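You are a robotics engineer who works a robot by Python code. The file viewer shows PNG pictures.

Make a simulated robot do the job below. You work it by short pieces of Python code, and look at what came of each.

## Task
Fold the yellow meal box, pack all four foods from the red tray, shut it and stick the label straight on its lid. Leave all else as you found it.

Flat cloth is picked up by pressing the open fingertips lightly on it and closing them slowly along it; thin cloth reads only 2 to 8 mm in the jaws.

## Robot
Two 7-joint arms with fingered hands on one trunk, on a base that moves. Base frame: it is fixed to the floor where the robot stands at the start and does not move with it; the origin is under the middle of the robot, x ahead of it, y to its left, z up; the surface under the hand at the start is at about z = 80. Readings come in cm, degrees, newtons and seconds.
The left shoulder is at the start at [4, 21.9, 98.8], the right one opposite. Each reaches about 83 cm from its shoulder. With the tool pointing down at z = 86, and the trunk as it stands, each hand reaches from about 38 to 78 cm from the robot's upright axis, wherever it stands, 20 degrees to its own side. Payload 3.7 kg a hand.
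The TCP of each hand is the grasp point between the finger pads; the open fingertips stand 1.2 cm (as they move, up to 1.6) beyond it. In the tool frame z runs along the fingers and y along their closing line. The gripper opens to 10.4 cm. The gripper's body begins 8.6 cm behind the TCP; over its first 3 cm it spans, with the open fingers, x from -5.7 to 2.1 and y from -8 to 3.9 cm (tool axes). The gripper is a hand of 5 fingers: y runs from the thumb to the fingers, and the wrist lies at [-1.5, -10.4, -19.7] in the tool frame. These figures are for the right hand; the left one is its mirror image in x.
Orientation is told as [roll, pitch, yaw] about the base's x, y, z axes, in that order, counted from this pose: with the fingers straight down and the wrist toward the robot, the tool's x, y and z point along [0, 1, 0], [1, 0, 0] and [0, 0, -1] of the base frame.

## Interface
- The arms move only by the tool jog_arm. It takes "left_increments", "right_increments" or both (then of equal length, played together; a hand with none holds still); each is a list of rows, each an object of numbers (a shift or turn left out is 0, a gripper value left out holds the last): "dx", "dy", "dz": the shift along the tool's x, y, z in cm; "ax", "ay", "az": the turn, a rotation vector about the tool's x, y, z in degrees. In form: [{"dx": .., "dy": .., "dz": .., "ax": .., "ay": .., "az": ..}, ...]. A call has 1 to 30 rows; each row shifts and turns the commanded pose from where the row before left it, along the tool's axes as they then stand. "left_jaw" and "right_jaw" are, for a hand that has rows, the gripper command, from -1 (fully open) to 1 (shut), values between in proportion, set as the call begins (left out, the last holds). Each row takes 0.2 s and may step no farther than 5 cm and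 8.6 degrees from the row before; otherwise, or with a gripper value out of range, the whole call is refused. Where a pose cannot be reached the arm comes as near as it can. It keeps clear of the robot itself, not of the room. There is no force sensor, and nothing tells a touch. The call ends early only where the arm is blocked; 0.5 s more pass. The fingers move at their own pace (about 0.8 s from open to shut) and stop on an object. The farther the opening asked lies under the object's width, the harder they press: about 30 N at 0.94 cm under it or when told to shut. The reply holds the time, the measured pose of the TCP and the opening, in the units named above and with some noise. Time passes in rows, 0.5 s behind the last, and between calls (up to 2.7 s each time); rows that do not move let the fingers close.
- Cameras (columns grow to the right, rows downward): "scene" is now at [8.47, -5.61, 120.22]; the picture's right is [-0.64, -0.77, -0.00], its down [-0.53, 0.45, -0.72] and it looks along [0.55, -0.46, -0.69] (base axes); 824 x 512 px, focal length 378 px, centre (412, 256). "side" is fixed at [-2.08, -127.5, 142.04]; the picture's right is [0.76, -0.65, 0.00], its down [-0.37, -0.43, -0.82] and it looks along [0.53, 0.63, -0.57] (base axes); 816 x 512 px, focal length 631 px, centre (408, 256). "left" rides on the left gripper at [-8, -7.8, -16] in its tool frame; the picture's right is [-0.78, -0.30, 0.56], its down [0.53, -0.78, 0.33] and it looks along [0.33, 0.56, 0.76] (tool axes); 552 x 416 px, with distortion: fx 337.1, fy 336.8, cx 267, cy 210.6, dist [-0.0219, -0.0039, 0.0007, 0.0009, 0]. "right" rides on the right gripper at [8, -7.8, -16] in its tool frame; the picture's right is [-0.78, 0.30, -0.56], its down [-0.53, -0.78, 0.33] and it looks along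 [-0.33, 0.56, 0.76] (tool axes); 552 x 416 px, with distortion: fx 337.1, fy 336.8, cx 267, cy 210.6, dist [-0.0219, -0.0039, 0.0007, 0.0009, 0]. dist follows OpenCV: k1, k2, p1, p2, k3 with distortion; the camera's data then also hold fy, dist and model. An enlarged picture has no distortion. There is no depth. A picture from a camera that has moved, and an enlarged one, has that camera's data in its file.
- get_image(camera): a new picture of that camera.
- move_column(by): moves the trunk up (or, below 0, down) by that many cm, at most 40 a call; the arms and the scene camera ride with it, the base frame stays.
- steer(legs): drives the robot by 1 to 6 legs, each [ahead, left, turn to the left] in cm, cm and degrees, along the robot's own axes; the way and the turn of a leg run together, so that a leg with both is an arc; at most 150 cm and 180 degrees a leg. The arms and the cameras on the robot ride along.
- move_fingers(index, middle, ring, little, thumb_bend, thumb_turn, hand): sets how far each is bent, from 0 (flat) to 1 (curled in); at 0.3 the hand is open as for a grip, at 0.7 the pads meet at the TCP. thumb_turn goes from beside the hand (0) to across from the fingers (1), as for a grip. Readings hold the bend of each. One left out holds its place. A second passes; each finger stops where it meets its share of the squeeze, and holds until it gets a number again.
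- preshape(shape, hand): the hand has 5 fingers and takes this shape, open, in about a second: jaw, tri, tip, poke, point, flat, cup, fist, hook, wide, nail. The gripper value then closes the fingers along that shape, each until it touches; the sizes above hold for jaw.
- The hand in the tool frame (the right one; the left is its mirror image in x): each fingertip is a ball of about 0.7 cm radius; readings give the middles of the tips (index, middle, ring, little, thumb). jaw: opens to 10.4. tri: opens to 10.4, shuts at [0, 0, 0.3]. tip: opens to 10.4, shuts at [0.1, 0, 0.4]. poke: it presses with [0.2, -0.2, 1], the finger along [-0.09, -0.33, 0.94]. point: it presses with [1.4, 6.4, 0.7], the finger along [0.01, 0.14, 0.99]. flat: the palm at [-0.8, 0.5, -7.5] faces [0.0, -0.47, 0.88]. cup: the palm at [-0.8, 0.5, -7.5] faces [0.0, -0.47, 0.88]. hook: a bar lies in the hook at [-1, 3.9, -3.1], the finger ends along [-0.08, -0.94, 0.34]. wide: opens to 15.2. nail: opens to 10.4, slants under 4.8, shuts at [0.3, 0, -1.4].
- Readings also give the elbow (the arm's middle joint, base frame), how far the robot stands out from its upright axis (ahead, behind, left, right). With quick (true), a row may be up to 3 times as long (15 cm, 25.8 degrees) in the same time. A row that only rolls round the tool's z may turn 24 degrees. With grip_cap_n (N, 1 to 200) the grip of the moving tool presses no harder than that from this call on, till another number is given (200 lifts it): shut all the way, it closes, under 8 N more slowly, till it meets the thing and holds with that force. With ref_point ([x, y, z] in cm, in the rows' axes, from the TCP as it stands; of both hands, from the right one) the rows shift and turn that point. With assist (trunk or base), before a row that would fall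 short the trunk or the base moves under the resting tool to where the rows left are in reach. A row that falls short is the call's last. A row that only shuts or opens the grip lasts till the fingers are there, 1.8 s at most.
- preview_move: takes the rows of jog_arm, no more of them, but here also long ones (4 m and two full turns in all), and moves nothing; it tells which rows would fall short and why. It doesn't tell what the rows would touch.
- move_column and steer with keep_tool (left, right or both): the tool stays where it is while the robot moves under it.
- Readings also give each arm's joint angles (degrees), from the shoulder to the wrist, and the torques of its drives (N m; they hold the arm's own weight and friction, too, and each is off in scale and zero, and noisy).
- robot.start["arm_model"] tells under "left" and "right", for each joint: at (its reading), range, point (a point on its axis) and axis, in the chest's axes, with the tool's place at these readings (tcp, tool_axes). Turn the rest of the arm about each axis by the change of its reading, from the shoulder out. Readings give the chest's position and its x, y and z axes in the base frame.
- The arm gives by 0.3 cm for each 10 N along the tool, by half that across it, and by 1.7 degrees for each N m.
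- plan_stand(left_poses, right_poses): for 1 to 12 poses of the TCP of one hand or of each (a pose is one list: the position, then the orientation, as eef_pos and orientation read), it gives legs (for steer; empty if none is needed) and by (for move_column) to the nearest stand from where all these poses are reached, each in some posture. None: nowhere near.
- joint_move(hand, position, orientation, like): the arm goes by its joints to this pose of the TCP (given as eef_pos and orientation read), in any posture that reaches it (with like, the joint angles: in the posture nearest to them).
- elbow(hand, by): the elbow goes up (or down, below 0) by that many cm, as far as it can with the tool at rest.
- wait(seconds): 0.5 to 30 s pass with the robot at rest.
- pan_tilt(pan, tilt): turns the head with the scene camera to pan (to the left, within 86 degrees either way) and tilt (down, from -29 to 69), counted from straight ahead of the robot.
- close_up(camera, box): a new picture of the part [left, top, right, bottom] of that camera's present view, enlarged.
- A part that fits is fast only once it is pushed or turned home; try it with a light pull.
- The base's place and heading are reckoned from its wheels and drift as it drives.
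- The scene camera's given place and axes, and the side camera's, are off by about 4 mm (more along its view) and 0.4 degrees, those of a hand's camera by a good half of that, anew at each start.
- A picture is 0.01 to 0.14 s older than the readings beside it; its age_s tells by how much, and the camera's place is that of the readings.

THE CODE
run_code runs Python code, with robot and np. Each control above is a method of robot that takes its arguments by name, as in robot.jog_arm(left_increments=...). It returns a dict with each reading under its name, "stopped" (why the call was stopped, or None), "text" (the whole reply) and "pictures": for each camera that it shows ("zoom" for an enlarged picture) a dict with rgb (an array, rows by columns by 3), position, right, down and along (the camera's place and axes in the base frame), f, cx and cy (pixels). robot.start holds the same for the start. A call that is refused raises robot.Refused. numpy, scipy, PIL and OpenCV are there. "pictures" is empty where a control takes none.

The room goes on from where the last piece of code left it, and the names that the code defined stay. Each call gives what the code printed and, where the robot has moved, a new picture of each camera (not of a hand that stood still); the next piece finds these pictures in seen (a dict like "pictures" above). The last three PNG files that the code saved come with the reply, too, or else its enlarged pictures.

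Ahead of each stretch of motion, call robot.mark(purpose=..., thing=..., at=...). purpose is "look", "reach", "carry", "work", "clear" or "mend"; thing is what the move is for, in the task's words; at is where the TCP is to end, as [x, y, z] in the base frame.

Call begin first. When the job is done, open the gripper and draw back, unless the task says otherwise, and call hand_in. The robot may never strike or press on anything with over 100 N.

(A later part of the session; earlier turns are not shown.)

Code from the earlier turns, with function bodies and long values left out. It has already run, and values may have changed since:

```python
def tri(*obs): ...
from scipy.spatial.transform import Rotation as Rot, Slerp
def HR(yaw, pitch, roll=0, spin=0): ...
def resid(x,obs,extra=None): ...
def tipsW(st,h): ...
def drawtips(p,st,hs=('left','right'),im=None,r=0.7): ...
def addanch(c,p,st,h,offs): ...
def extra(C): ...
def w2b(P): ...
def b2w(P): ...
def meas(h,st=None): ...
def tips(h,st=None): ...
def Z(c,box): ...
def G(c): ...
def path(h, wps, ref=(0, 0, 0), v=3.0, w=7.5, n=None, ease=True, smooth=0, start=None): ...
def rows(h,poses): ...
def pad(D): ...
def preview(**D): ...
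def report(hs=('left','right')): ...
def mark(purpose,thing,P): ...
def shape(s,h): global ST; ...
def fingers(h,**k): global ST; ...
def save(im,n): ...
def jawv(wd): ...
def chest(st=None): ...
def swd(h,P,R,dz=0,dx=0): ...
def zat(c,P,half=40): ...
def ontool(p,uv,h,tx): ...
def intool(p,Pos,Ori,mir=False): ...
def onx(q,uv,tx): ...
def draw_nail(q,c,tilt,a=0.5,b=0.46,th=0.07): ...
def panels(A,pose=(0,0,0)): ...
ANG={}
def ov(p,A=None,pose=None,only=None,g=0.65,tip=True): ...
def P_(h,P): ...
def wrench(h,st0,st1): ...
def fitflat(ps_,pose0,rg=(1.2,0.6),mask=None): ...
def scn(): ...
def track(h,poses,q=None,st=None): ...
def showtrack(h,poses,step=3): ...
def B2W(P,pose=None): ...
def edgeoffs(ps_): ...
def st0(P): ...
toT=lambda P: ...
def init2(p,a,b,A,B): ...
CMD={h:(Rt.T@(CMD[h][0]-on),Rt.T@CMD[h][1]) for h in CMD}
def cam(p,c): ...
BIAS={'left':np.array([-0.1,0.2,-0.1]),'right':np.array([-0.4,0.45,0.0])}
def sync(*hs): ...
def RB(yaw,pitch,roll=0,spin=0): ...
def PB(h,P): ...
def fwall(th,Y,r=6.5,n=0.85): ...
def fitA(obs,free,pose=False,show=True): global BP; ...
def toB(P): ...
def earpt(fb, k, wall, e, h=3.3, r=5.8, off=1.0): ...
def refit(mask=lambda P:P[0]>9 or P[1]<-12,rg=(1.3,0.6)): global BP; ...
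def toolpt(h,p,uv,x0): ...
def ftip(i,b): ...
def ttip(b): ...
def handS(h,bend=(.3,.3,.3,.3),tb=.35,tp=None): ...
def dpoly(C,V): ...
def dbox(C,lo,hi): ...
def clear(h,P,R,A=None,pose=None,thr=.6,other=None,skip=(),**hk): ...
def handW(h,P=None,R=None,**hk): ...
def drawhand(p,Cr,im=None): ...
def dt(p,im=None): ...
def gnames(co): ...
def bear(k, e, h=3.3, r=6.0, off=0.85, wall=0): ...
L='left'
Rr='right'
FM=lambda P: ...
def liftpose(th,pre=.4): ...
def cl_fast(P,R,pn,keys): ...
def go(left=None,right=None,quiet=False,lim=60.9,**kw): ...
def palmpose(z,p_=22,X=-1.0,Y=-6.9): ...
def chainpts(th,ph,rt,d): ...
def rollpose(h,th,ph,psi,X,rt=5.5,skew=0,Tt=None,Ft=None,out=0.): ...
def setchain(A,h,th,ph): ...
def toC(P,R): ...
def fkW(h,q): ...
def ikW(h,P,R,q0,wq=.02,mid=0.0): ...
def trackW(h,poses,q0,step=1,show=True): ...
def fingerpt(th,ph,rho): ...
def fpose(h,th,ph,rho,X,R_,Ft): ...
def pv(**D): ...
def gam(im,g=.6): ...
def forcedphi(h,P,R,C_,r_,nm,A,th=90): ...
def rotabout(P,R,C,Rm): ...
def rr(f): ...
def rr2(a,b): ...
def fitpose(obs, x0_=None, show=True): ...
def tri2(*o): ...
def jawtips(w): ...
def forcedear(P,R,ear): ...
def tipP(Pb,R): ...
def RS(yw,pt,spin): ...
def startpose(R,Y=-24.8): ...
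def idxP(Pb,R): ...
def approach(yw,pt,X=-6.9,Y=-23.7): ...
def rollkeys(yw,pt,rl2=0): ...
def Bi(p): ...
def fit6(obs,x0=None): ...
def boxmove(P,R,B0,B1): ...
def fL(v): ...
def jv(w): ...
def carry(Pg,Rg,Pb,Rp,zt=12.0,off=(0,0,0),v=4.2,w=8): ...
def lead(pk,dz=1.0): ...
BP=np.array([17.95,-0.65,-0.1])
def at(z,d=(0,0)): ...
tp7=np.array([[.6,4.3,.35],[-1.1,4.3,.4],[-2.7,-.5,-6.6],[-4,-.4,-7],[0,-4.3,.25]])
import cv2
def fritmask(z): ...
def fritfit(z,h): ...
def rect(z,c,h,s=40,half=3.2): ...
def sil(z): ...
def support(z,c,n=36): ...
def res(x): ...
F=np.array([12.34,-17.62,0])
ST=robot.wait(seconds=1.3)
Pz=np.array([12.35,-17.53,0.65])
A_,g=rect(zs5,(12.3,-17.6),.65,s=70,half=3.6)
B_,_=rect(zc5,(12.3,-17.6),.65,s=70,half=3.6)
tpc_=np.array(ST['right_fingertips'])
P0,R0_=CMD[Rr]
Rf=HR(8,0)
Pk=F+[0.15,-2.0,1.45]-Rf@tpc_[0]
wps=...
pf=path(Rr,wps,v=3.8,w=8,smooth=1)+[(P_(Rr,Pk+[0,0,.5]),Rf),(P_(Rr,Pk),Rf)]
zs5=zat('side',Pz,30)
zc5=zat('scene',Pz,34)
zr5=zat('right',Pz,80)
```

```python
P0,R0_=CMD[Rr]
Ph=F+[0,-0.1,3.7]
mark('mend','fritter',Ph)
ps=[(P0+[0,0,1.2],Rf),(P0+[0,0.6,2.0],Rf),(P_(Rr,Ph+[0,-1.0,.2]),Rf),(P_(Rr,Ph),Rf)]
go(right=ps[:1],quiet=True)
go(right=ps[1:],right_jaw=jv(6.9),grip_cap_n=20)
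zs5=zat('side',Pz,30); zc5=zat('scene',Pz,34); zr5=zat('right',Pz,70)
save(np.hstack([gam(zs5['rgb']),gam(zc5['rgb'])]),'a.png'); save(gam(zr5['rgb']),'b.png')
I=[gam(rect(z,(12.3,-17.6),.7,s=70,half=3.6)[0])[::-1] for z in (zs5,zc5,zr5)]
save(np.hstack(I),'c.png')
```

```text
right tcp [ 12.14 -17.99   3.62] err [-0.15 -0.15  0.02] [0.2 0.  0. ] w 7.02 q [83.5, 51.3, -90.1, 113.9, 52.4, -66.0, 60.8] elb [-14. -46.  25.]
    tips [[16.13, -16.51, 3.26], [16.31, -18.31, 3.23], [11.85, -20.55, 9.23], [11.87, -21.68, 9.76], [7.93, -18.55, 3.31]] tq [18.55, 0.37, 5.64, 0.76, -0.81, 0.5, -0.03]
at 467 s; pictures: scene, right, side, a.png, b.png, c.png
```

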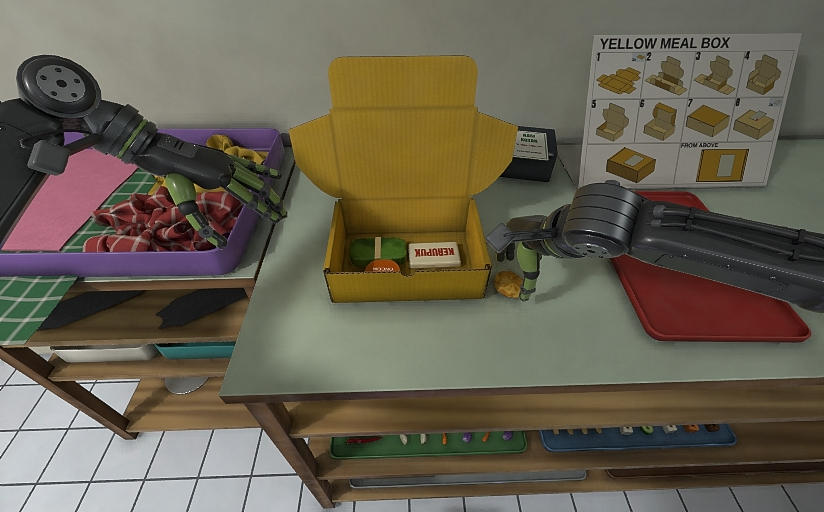

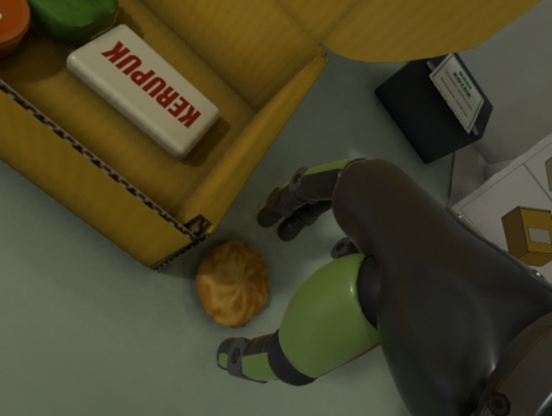

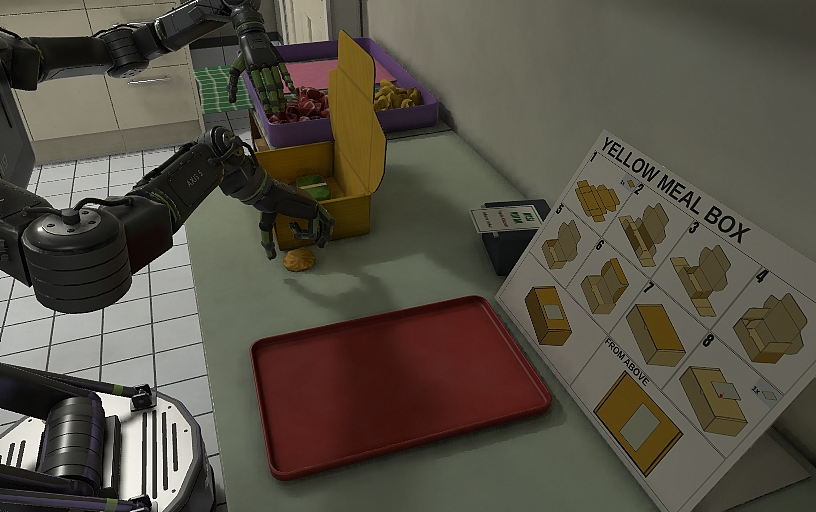

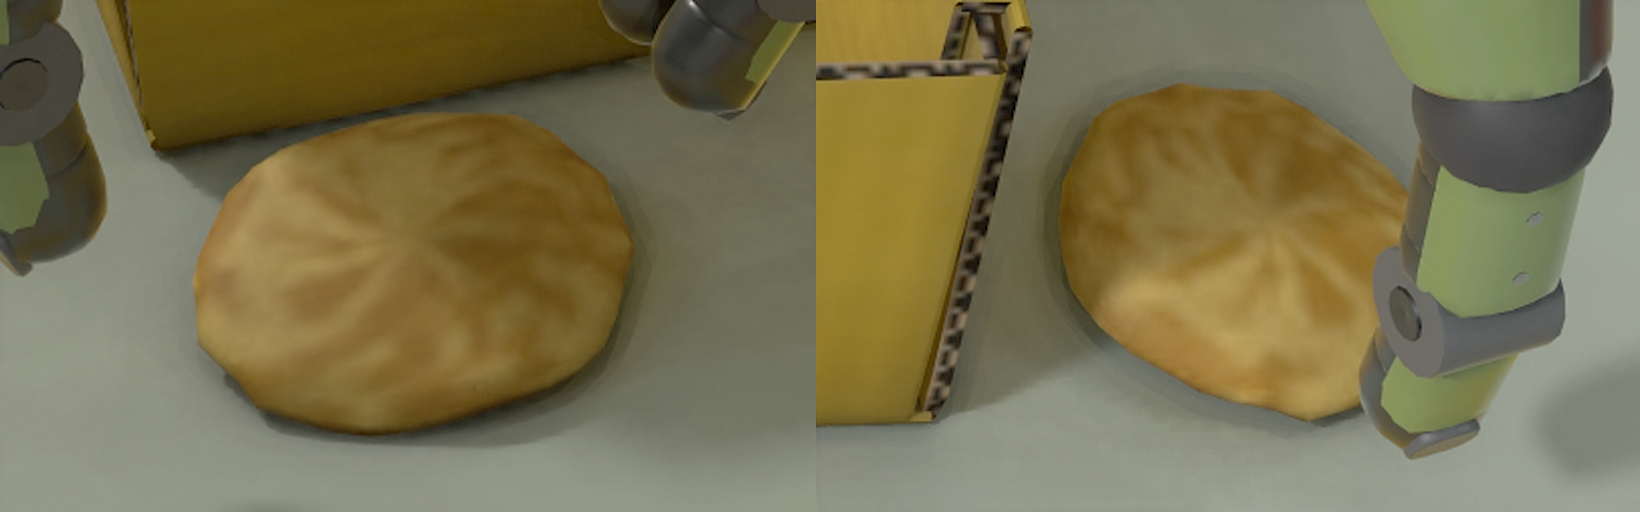

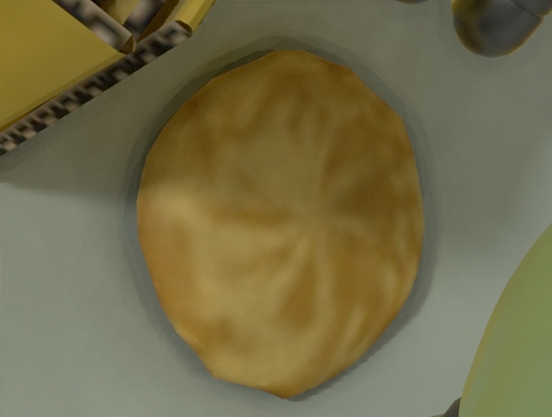

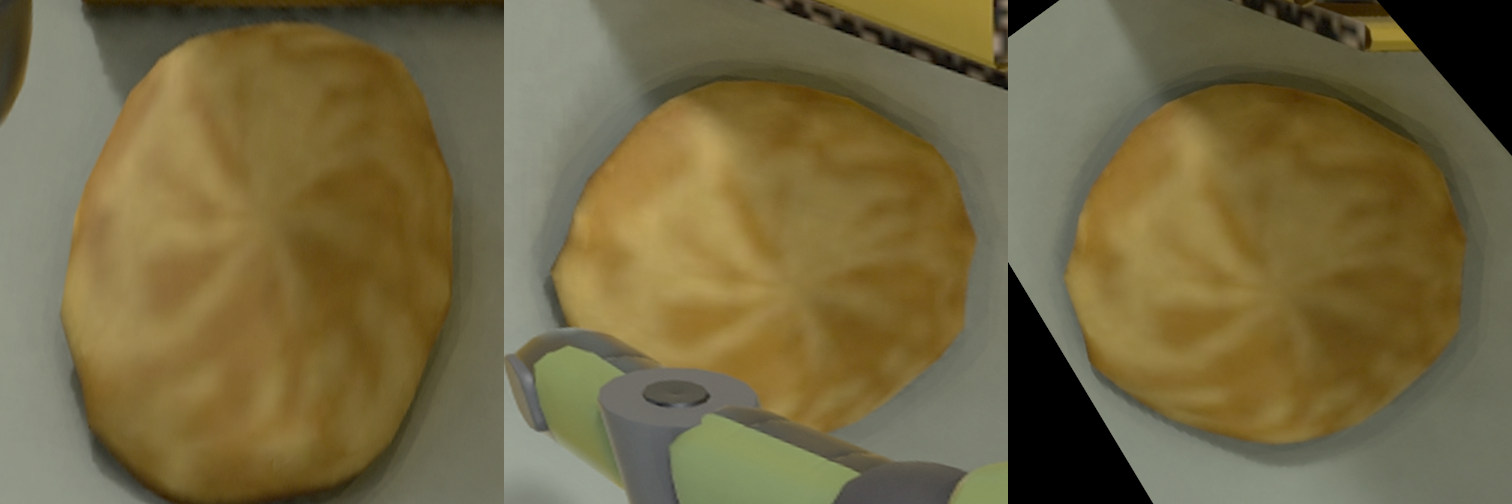

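```python
M=[((632,243),(454,90),(402,122)),((197,345),(492,420),(290,397)),((600,173),(366,85),(350,72)),((545,130),(304,102),(303,52)),((507,114),(277,122),(275,50)),((195,285),(385,392),(212,375)),((405,235),(452,235),(315,218))]
PP=[]
for a,b,c in M:
    P1,r1=tri((zs5,a),(zc5,b)); P2,r2=tri((zs5,a),(zr5,c)); print(P1.round(2),r1,P2.round(2),r2); PP.append(P1)
for a,c in (((262,407),(352,362)),((365,434),(405,295)),((600,350),(423,230))):
    print(tri((zs5,a),(zr5,c)))
PP=np.array(PP[:6]); k=np.linalg.lstsq(np.c_[np.ones(6),PP[:,0]-12.35,PP[:,1]+17.7],PP[:,2],rcond=None)[0]; print(k*100)
```

```text
[ 15.08 -18.59   0.94] [0.01, 0.01] [ 15.01 -18.67   0.95] [0.07, 0.07]
[  9.61 -18.03   0.37] [0.02, 0.02] [  9.63 -19.06   1.12] [0.16, 0.16]
[ 15.   -17.27   1.18] [0.01, 0.01] [ 14.96 -17.29   1.17] [0.05, 0.05]
[ 14.54 -16.28   1.34] [0.01, 0.01] [ 14.52 -16.33   1.36] [0.01, 0.01]
[ 14.15 -15.82   1.39] [0.0, 0.0] [ 14.14 -15.88   1.43] [0.0, 0.0]
[  9.94 -16.68   0.43] [0.13, 0.13] [  9.55 -17.81   1.05] [0.16, 0.16]
[ 12.3  -17.88   1.2 ] [0.09, 0.09] [ 12.33 -17.96   1.3 ] [0.03, 0.03]
(array([ 10.49, -19.91,   0.73]), [0.46, 0.46])
(array([ 11.83, -20.37,   0.47]), [0.69, 0.69])
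(array([ 14.06, -20.2 ,   0.44]), [0.23, 0.23])
[73.05 14.98 18.  ]
at 467 s; pictures: none, as the robot has not moved
```

```python
def Rg(yaw,lean,pit=0):
    R=HR(yaw,pit); return Rot.from_rotvec(np.radians(lean)*np.array([np.cos(np.radians(yaw)),np.sin(np.radians(yaw)),0])).as_matrix()@R
tpn=np.array(ST['right_fingertips']); print(tpn)
Fc=np.array([12.37,-17.8,0.94]); refF=np.array([0.05,-0.22,0.38])
for yaw in (-30,-38):
  for lean in (6,10):
    R=Rg(yaw,lean,-1.2); P=Fc-R@refF
    print(yaw,lean,R[:,2].round(2),(P+tpn@R.T)[[0,1,4]].round(2).tolist(),clear(Rr,P,R,tp=tpn,thr=1.2,skip=('base','table')), swd(Rr,P,R).round(1))
print(clear(Rr,*meas(Rr),tp=tpn,thr=1.5))
Rq=Rg(-38,9,-1.2); Pq=Fc-Rq@refF
pg=path(Rr,[(P_(Rr,Pq+[-0.1,-0.35,2.3]),Rg(-32,9,-1)),(P_(Rr,Pq+[0,-.1,.9]),Rq),(P_(Rr,Pq),Rq)],v=1.2,w=8.2,smooth=0)
print(len(pg),pv(right=pg)); showtrack(Rr,pg,2)
for i,(P,R) in enumerate(pg): print(i,clear(Rr,P+BIAS[Rr],R,tp=tpn,thr=1.0,skip=('base','table')),(P+BIAS[Rr]+tpn@R.T)[[0,1,4],2].round(2))
```

```text
[[ 0.9   4.16  0.36]
 [-0.9   4.09  0.39]
 [-2.48 -0.64 -5.62]
 [-3.6  -0.78 -6.15]
 [ 0.03 -4.25  0.31]]
-30 6 [ 0.03  0.1  -0.99] [[16.59, -19.25, 0.96], [15.63, -20.76, 0.74], [8.86, -15.82, 1.09]] {} 37.6
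-30 10 [ 0.07  0.16 -0.98] [[16.59, -19.25, 1.02], [15.64, -20.75, 0.68], [8.86, -15.83, 1.09]] {} 36.8
-38 6 [ 0.05  0.1  -0.99] [[16.35, -19.82, 0.96], [15.19, -21.19, 0.74], [9.17, -15.35, 1.09]] {} 38.1
-38 10 [ 0.09  0.15 -0.98] [[16.34, -19.83, 1.02], [15.2, -21.18, 0.68], [9.17, -15.36, 1.09]] {} 37.2
{}
8 8 every row is in reach
0 [ 83.  51. -90. 114.  51. -68.  66.] elb [-14. -45.  25.] wr [  2. -20.  23.] e 0.0 swd 36.8
2 [ 81.  49. -89. 115.  46. -76.  83.] elb [-13. -45.  25.] wr [  1. -19.  23.] e 0.0 swd 36.3
4 [ 80.  46. -87. 115.  45. -85.  99.] elb [-12. -44.  24.] wr [  1. -17.  23.] e 0.0 swd 36.3
6 [ 78.  43. -88. 113.  43. -91. 110.] elb [-11. -42.  23.] wr [  2. -16.  21.] e 0.0 swd 37.2
7 [ 77.  43. -88. 112.  42. -90. 110.] elb [-11. -42.  22.] wr [  2. -16.  21.] e 0.0 swd 37.4
0 {} [3.36 3.3  3.37]
1 {} [3.38 3.27 3.34]
2 {} [3.39 3.21 3.32]
3 {} [3.37 3.14 3.33]
4 {} [3.34 3.06 3.35]
5 {} [2.77 2.46 2.84]
6 {} [1.59 1.28 1.68]
7 {} [1.   0.69 1.09]
at 467 s; pictures: scene, side
```

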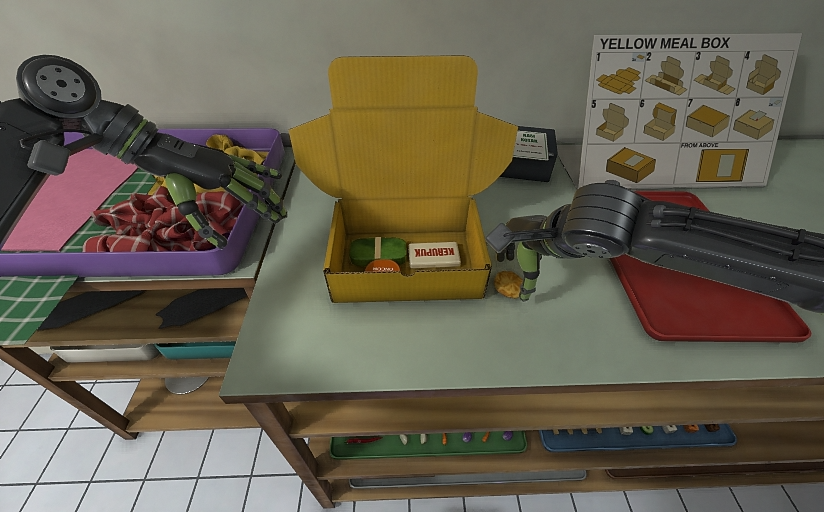

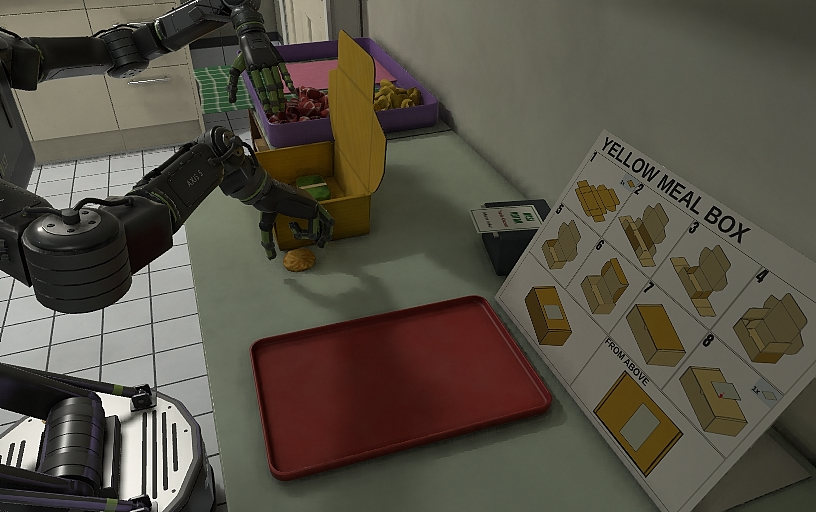

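```python
Rq=Rg(-38,6,0.5); Pq=np.array([12.37,-17.8,0.84])-Rq@refF
print((Pq+tpn@Rq.T)[[0,1,4]].round(2),clear(Rr,Pq,Rq,tp=tpn,thr=1.3,skip=('base','table')))
BIAS[Rr]=np.array([-0.08,0.05,0.12])
pg=path(Rr,[(P_(Rr,Pq+[-0.1,-0.3,2.3]),Rg(-32,6,0)),(P_(Rr,Pq+[0,-.05,.9]),Rq),(P_(Rr,Pq),Rq)],v=1.1,w=8.2,smooth=0)
mark('mend','fritter',Pq)
go(right=pg)
zs5=zat('side',Pz,36); zc5=zat('scene',Pz,40); zr5=Z('right',[170,215,350,350])
save(np.hstack([gam(zs5['rgb']),gam(zc5['rgb'])]),'a.png'); save(gam(zr5['rgb']),'b.png')
I=[gam(rect(z,(12.3,-17.6),.7,s=50,half=5.2)[0])[::-1].copy() for z in (zr5,)]
for t in tips(Rr)[[0,1,4]]: cv2.circle(I[0],(int((t[0]-12.3+5.2)*50),int((5.2-(t[1]+17.6))*50)),35,(0,255,255),1)
save(np.hstack(I),'c.png')
```

```text
[[ 16.34 -19.84   0.99]
 [ 15.18 -21.2    0.77]
 [  9.18 -15.34   0.87]] {}
right tcp [ 12.48 -18.     1.2 ] err [-0.08  0.05  0.11] [-0.2 -0.4  0.1] w 7.05 q [77.1, 40.0, -88.2, 111.4, 40.6, -94.1, 109.3] elb [-10. -41.  22.]
    tips [[16.34, -19.83, 1.0], [15.19, -21.19, 0.78], [10.0, -19.95, 6.43], [9.19, -20.8, 6.92], [9.18, -15.34, 0.83]] tq [17.43, -0.71, 4.07, 1.55, -0.63, 0.03, 0.03]
at 470 s; pictures: scene, right, side, a.png, b.png, c.png
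```

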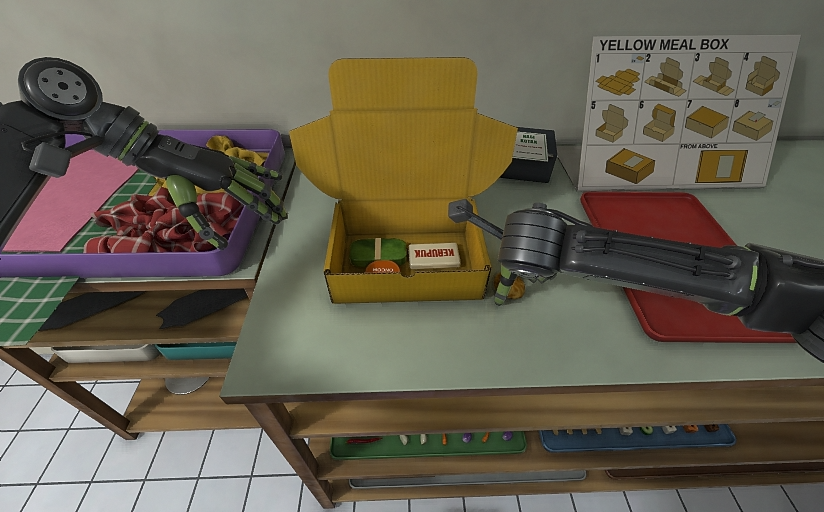

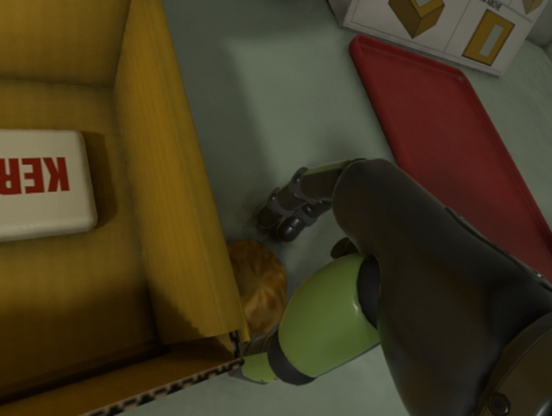

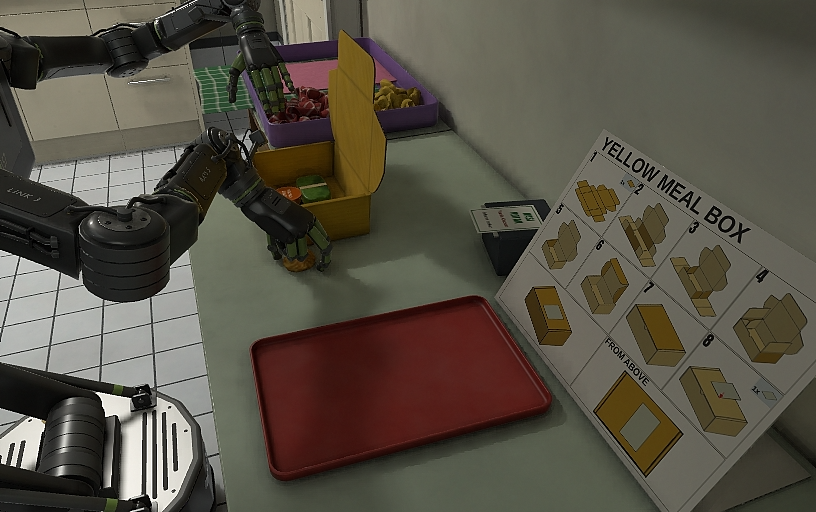

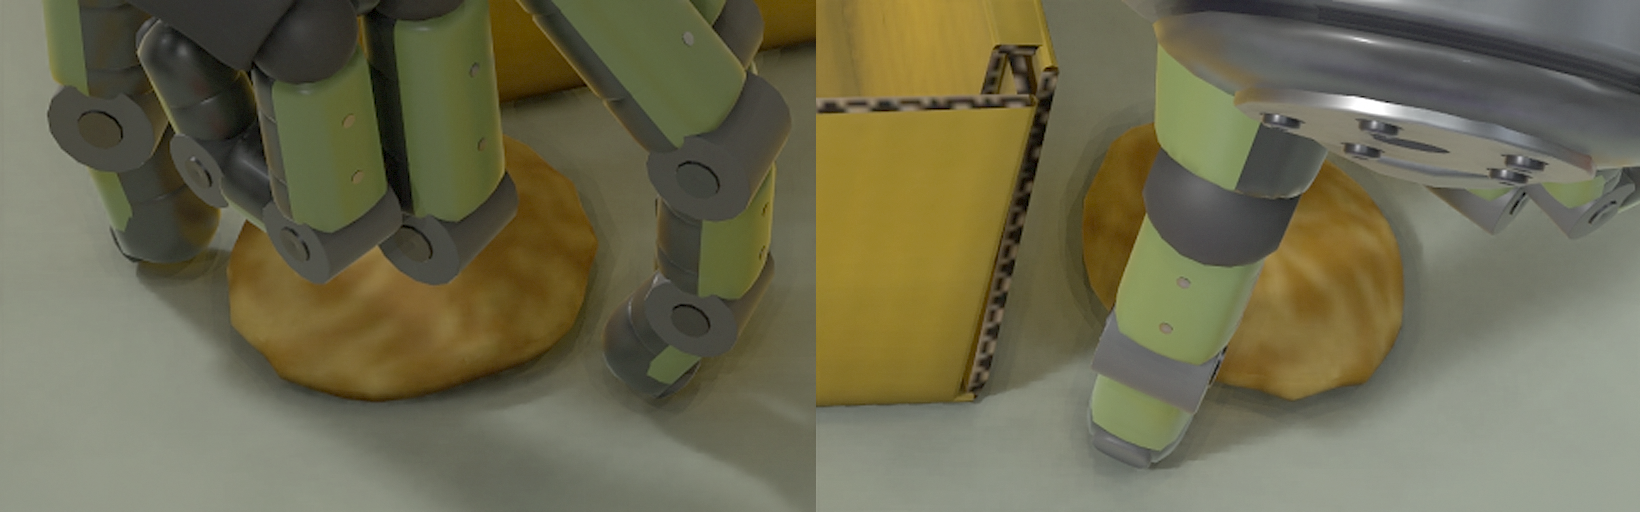

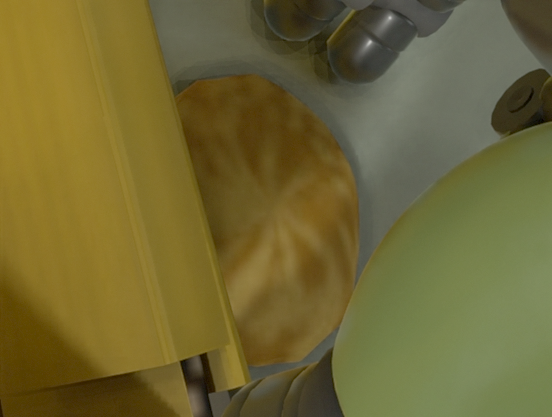

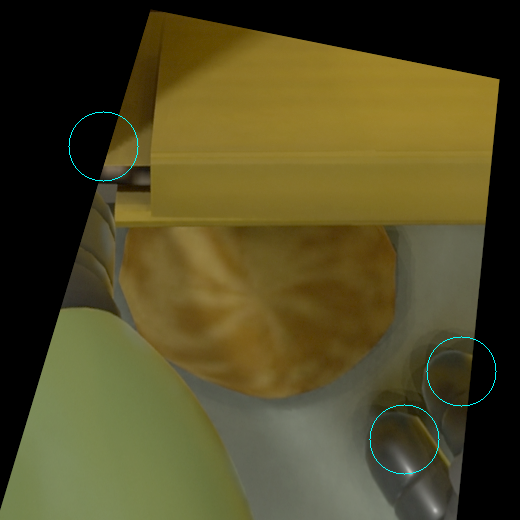

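```python
go(right=[CMD[Rr]]*5,right_jaw=jv(4.55),grip_cap_n=6)
print(ST['right_bend'],ST['right_fingertips'])
zs6=zat('side',Pz,36); zc6=zat('scene',Pz,40); zr6=Z('right',[170,215,350,350])
save(np.hstack([gam(zs6['rgb']),gam(zc6['rgb'])]),'a.png'); save(gam(zr6['rgb']),'b.png')
```

```text
right tcp [ 12.5  -17.96   1.18] err [-0.06  0.09  0.09] [-0.1 -0.3  0.1] w 4.28 q [77.1, 40.0, -88.2, 111.4, 40.7, -94.1, 109.2] elb [-10. -41.  22.]
    tips [[15.1, -18.83, 0.92], [14.06, -20.26, 0.85], [9.95, -19.92, 7.06], [9.12, -20.79, 7.54], [10.1, -16.09, 0.79]] tq [18.59, 0.61, 4.31, 1.72, -0.65, -0.07, -0.02]
[0.56, 0.55, 0.99, 1.0, 0.52, 1.0] [[0.88, 2.58, 0.39], [-0.89, 2.64, 0.27], [-2.47, -0.72, -6.19], [-3.61, -0.83, -6.79], [-0.04, -3.05, 0.35]]
at 471 s; pictures: scene, right, side, a.png, b.png
```

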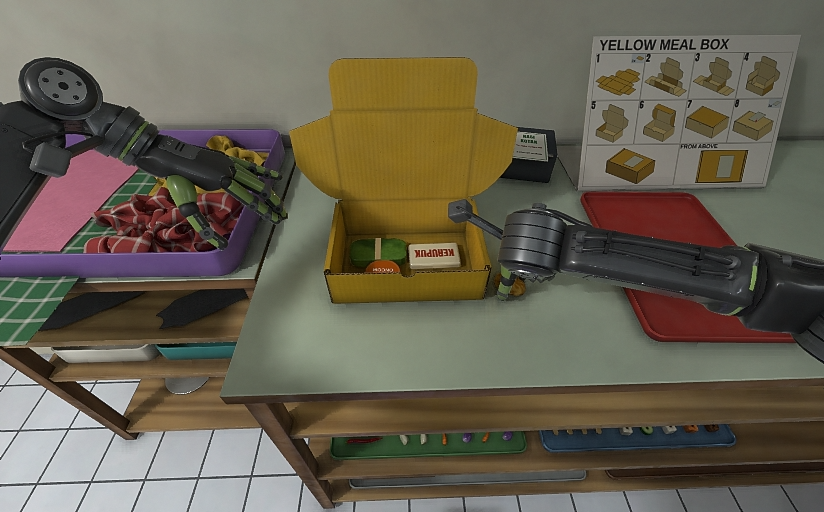

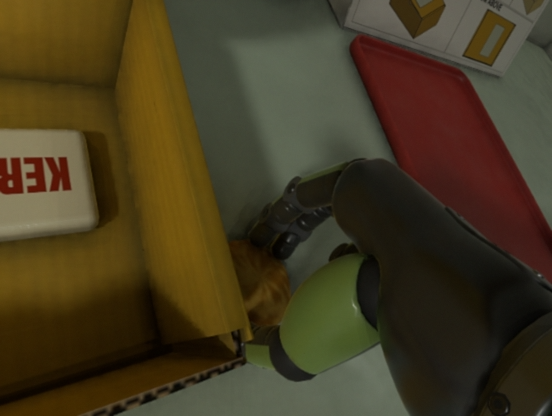

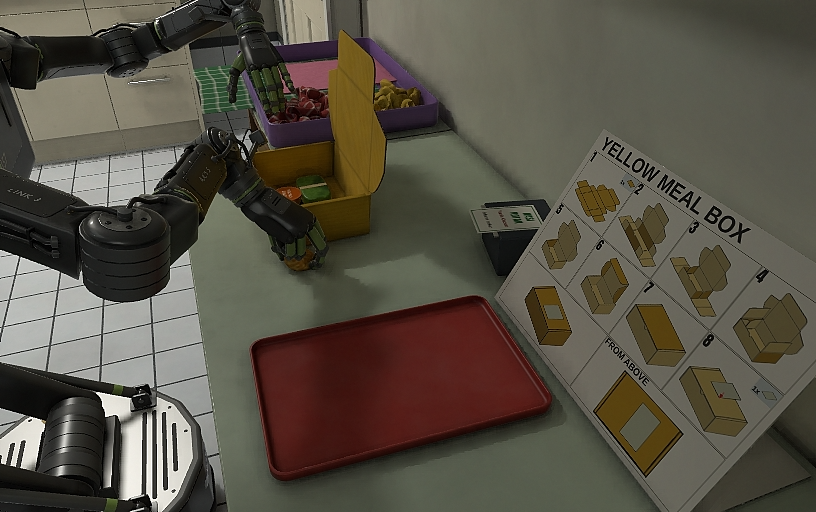

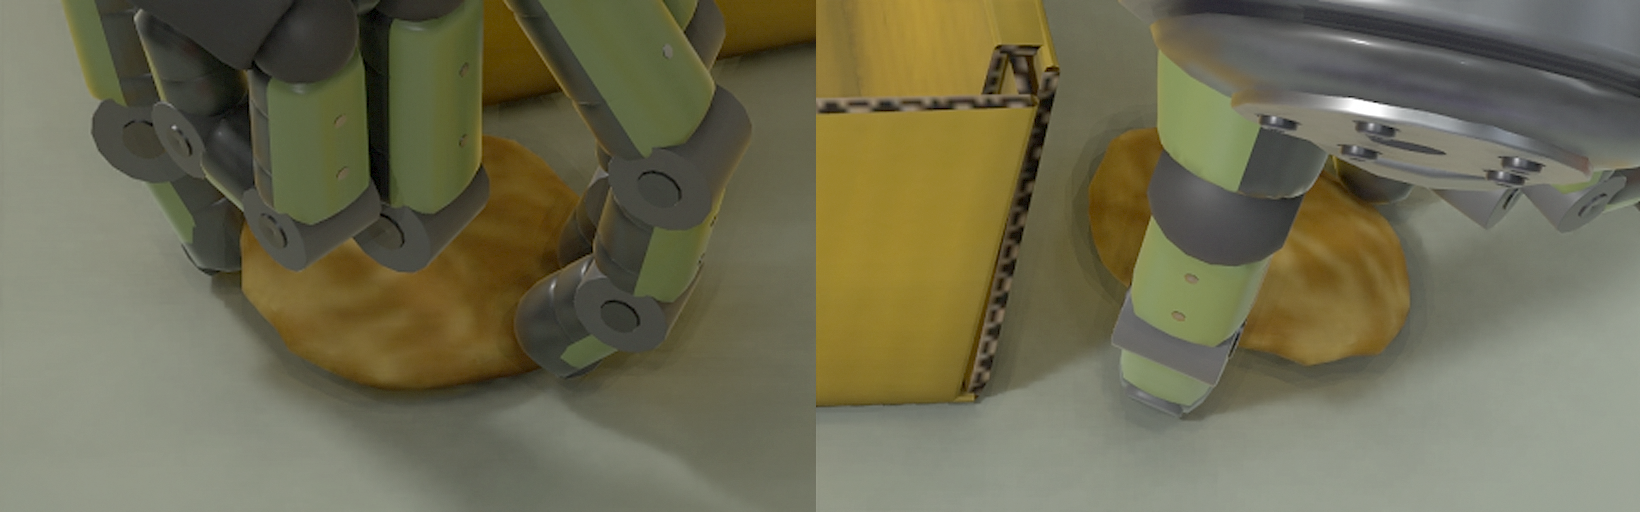

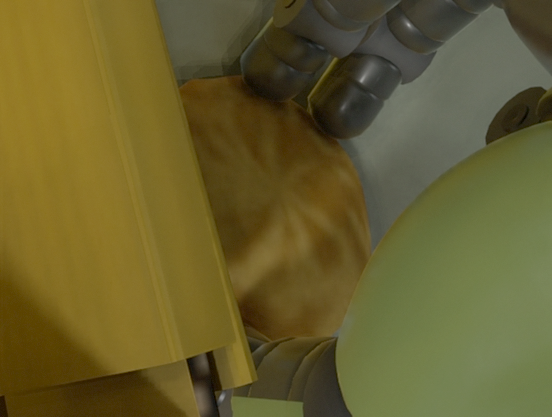

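```python
tpf=np.array(ST['right_fingertips']); P0,R0_=CMD[Rr]
Pe=B2W((-4.15,-4.1,1.55)); Re=RB(76,0)
BIAS[Rr]=np.array([-0.05,0.03,0.13])
wps=[(P0+[0,-.1,1.6],Rg(-36,5.5,0.4)),(P0+[0,-.3,8.6],Rg(-20,3,0)),(PB(Rr,(-5.0,-15.0,12.2)),HR(-9,0)),(PB(Rr,(-3.6,-6.5,12.4)),HR(14,0)),(PB(Rr,(-3.6,-4.1,11.2)),HR(52,0)),(PB(Rr,(-3.9,-4.1,7.0)),RB(72,0)),(P_(Rr,Pe),Re)]
pk=path(Rr,wps,v=3.3,w=8.3,smooth=1)
print(len(pk),pv(right=pk))
for i,(P,R) in enumerate(pk):
    c=clear(Rr,P+BIAS[Rr],R,tp=tpf,thr=.8,skip=('base','table','tray'),other=handW(L))
    C=P+BIAS[Rr]+np.array([[3*np.cos(a),2.6*np.sin(a)-.2,0.5] for a in np.linspace(0,6.28,16)])@R.T
    d=min(dpoly(C,v).min() for k,v in panels(ANG,BP).items() if k!='base')-.4
    print(i,np.round(toB(P),1),round(np.degrees(np.arctan2(R[1,1],R[0,1]))),c,round(d,2))
showtrack(Rr,pk,3)
```

```text
17 17 every row is in reach
0 [ -5.4 -17.5   3.1] -36 {} 1.88
1 [ -5.4 -17.6   5.8] -29 {} 1.93
2 [ -5.3 -17.3   8.7] -22 {} 1.61
3 [ -5.1 -16.   10.8] -14 {} 2.22
4 [ -4.7 -13.8  11.8] -6 {} 3.08
5 [ -4.3 -11.   12.2] 2 {} 3.41
6 [-3.9 -8.4 12.2] 10 {} 3.47
7 [-3.6 -6.6 12.1] 18 {} 3.94
8 [-3.5 -5.8 11.9] 26 {} 3.8
9 [-3.5 -5.3 11.6] 34 {} 3.54
10 [-3.5 -4.8 11.4] 42 {} 3.31
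11 [-3.6 -4.4 10.9] 50 {} 2.89
12 [-3.6 -4.2  9.8] 58 {} 1.98
13 [-3.8 -4.1  8.1] 66 {} 1.3
14 [-3.9 -4.1  5.9] 72 {} 1.06
15 [-4.  -4.1  3.4] 75 {} 0.8
16 [-4.1 -4.1  1.4] 76 {} 0.6
0 [ 79.  41. -87. 112.  43. -94. 106.] elb [-10. -41.  23.] wr [  2. -15.  22.] e 0.0 swd 37.6
3 [ 88.  43. -83. 113.  55. -88.  81.] elb [-11. -42.  28.] wr [  2. -16.  30.] e 0.0 swd 37.2
6 [ 90.  35. -82. 106.  60. -78.  61.] elb [ -8. -39.  28.] wr [  4. -12.  32.] e 0.0 swd 39.8
9 [ 88.  34. -81. 101.  70. -66.  34.] elb [ -8. -38.  27.] wr [  7. -13.  31.] e 0.0 swd 42.1
12 [ 85.  33. -79.  93.  86. -61.  -1.] elb [ -7. -38.  26.] wr [ 10. -14.  29.] e 0.0 swd 45.1
15 [ 77.  31. -79.  85.  95. -59. -28.] elb [ -7. -37.  22.] wr [ 13. -15.  23.] e 0.0 swd 47.8
16 [ 75.  31. -80.  84.  95. -58. -31.] elb [ -8. -36.  21.] wr [ 13. -15.  21.] e 0.0 swd 48.2
at 471 s; pictures: scene, side
```

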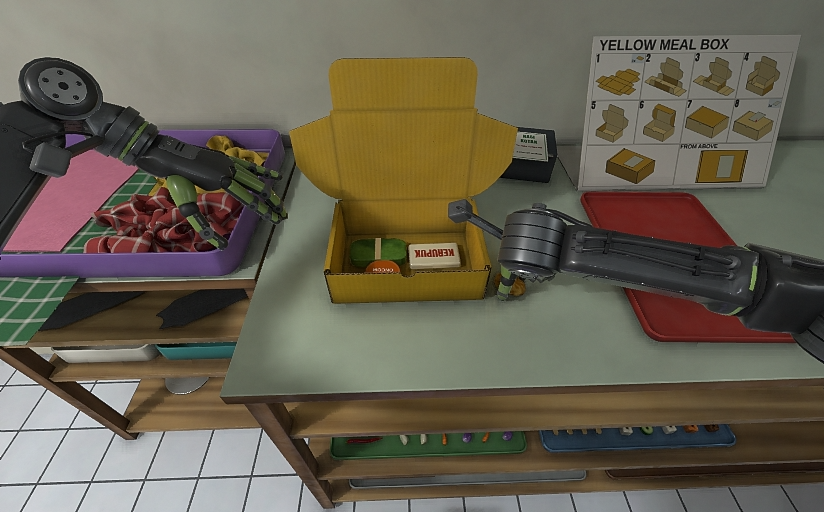

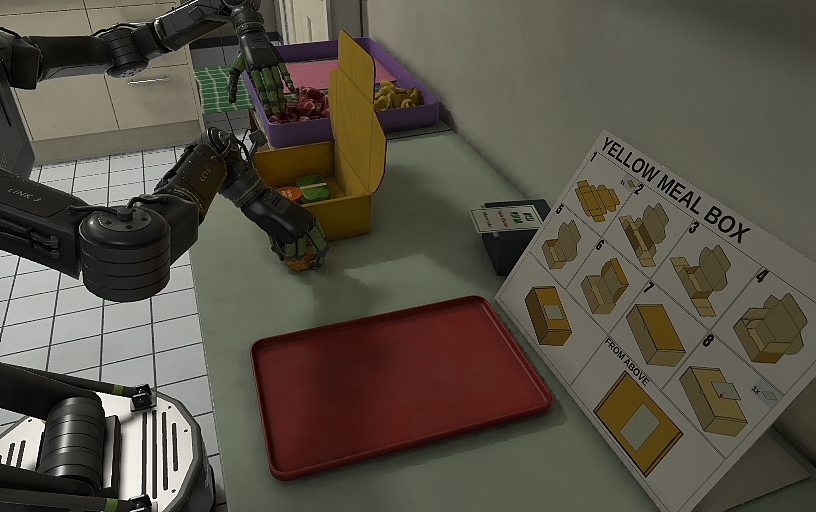

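```python
mark('carry','fritter',Pe)
go(right=[(P0+[0,0,.55],R0_)]+pk)
print(toB(meas(Rr)[0]))
z2=Z('right',[150,200,370,365]); z3=zat('left',B2W((-3.8,-4.2,1.0)),70)
save(gam(z2['rgb']),'a.png'); save(gam(z3['rgb']),'b.png')
```

```text
right tcp [13.83 -4.91  1.57] err [-0.02 -0.14  0.15] [-0.   0.2 -0.1] w 4.62 q [75.5, 30.6, -79.4, 84.2, 94.8, -58.8, -29.9] elb [ -8. -37.  21.]
    tips [[13.67, -1.73, 1.19], [15.46, -2.25, 1.25], [16.09, -6.25, 7.05], [17.16, -6.55, 7.67], [13.12, -7.88, 1.23]] tq [24.08, 0.2, 5.57, 2.01, 0.04, 0.7, 0.04]
[-4.12 -4.27  1.57]
at 475 s; pictures: scene, right, side, a.png, b.png
```

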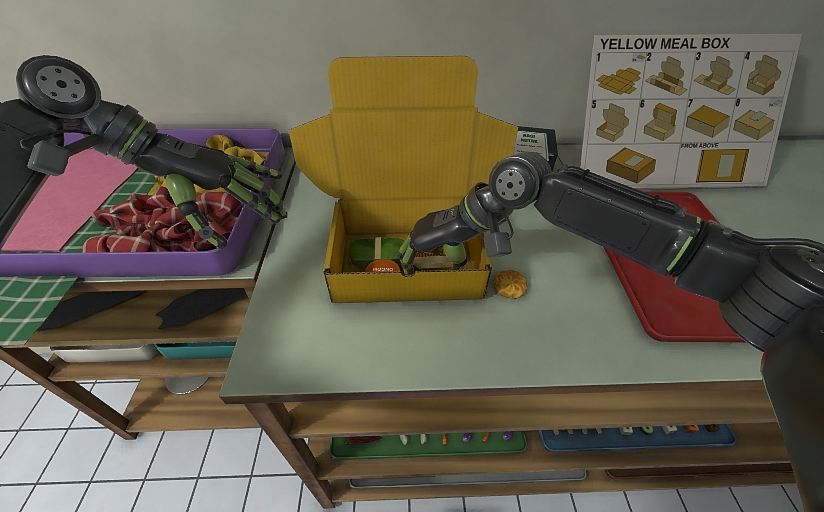

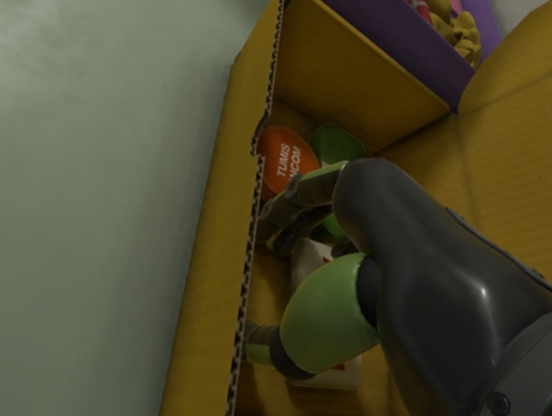

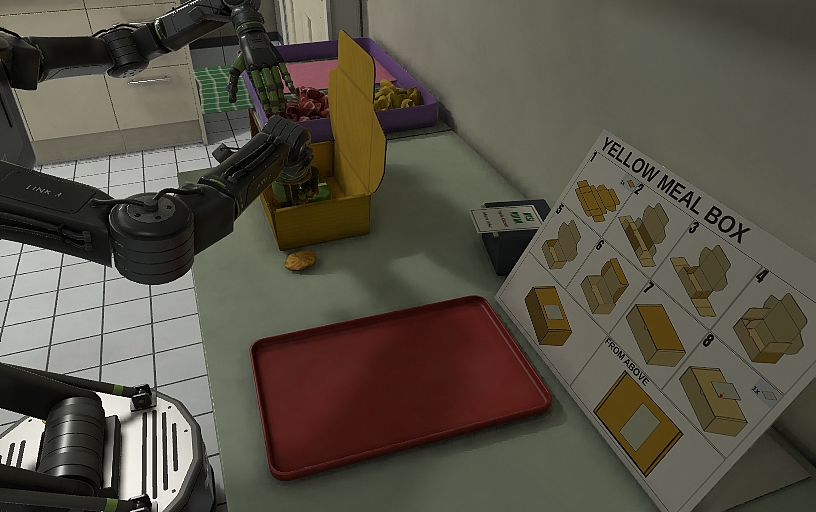

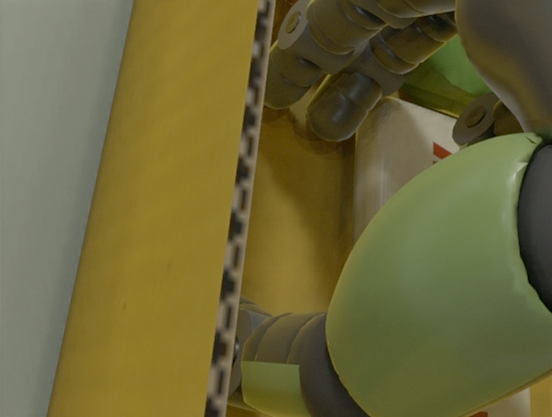

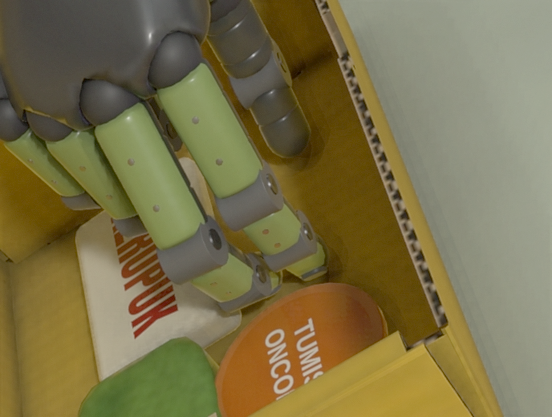

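```python
zs7=zat('side',Pz,32); zc7=zat('scene',Pz,36)
save(np.hstack([gam(zs7['rgb']),gam(zc7['rgb'])]),'a.png')
I=[gam(rect(z,(12.3,-17.6),.7,s=65,half=4)[0])[::-1] for z in (zs7,zc7)]
save(np.hstack(I),'b.png')
```

```text
at 475 s; pictures: a.png, b.png
```

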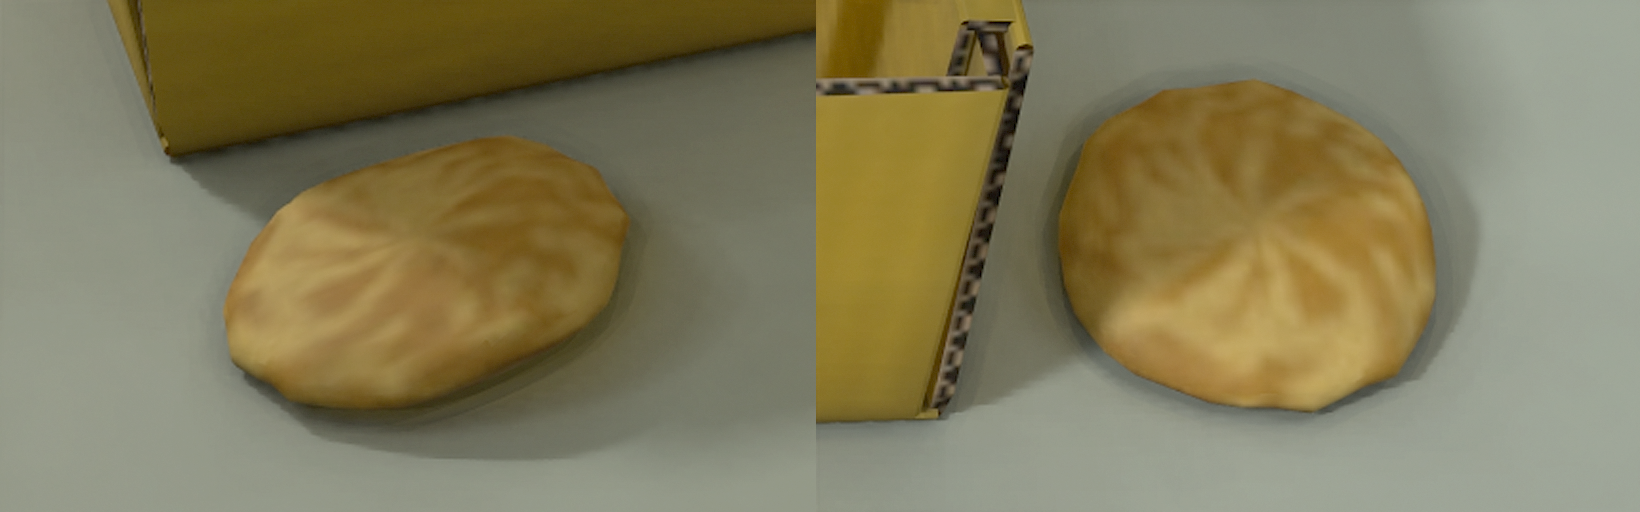

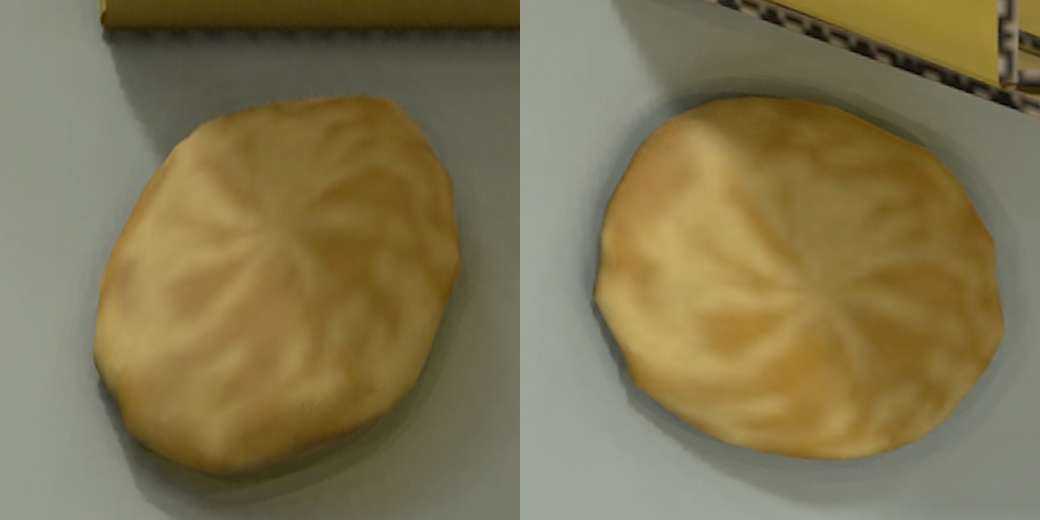

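```python
c0=np.array([12.4,-17.8]); out=[];AF=[]
def yel2(I): I=I.astype(float); return (I[...,0]>I[...,1]*1.22)&(I[...,2]<0.5*I[...,1])&(I[...,1]>12)
for k_,(a,b) in enumerate(((zr5,zr6),(zs5,zs6),(zc5,zc6))):
    A_,g=rect(a,c0,1.1,s=50,half=3.6); B_,_=rect(b,c0,1.1,s=50,half=3.6)
    out.append(np.vstack([gam(A_,.5)[::-1],gam(B_,.5)[::-1]]))
save(cv2.resize(np.hstack(out),None,fx=1.4,fy=1.4),'a.png')
```

```text
at 475 s; pictures: a.png
```

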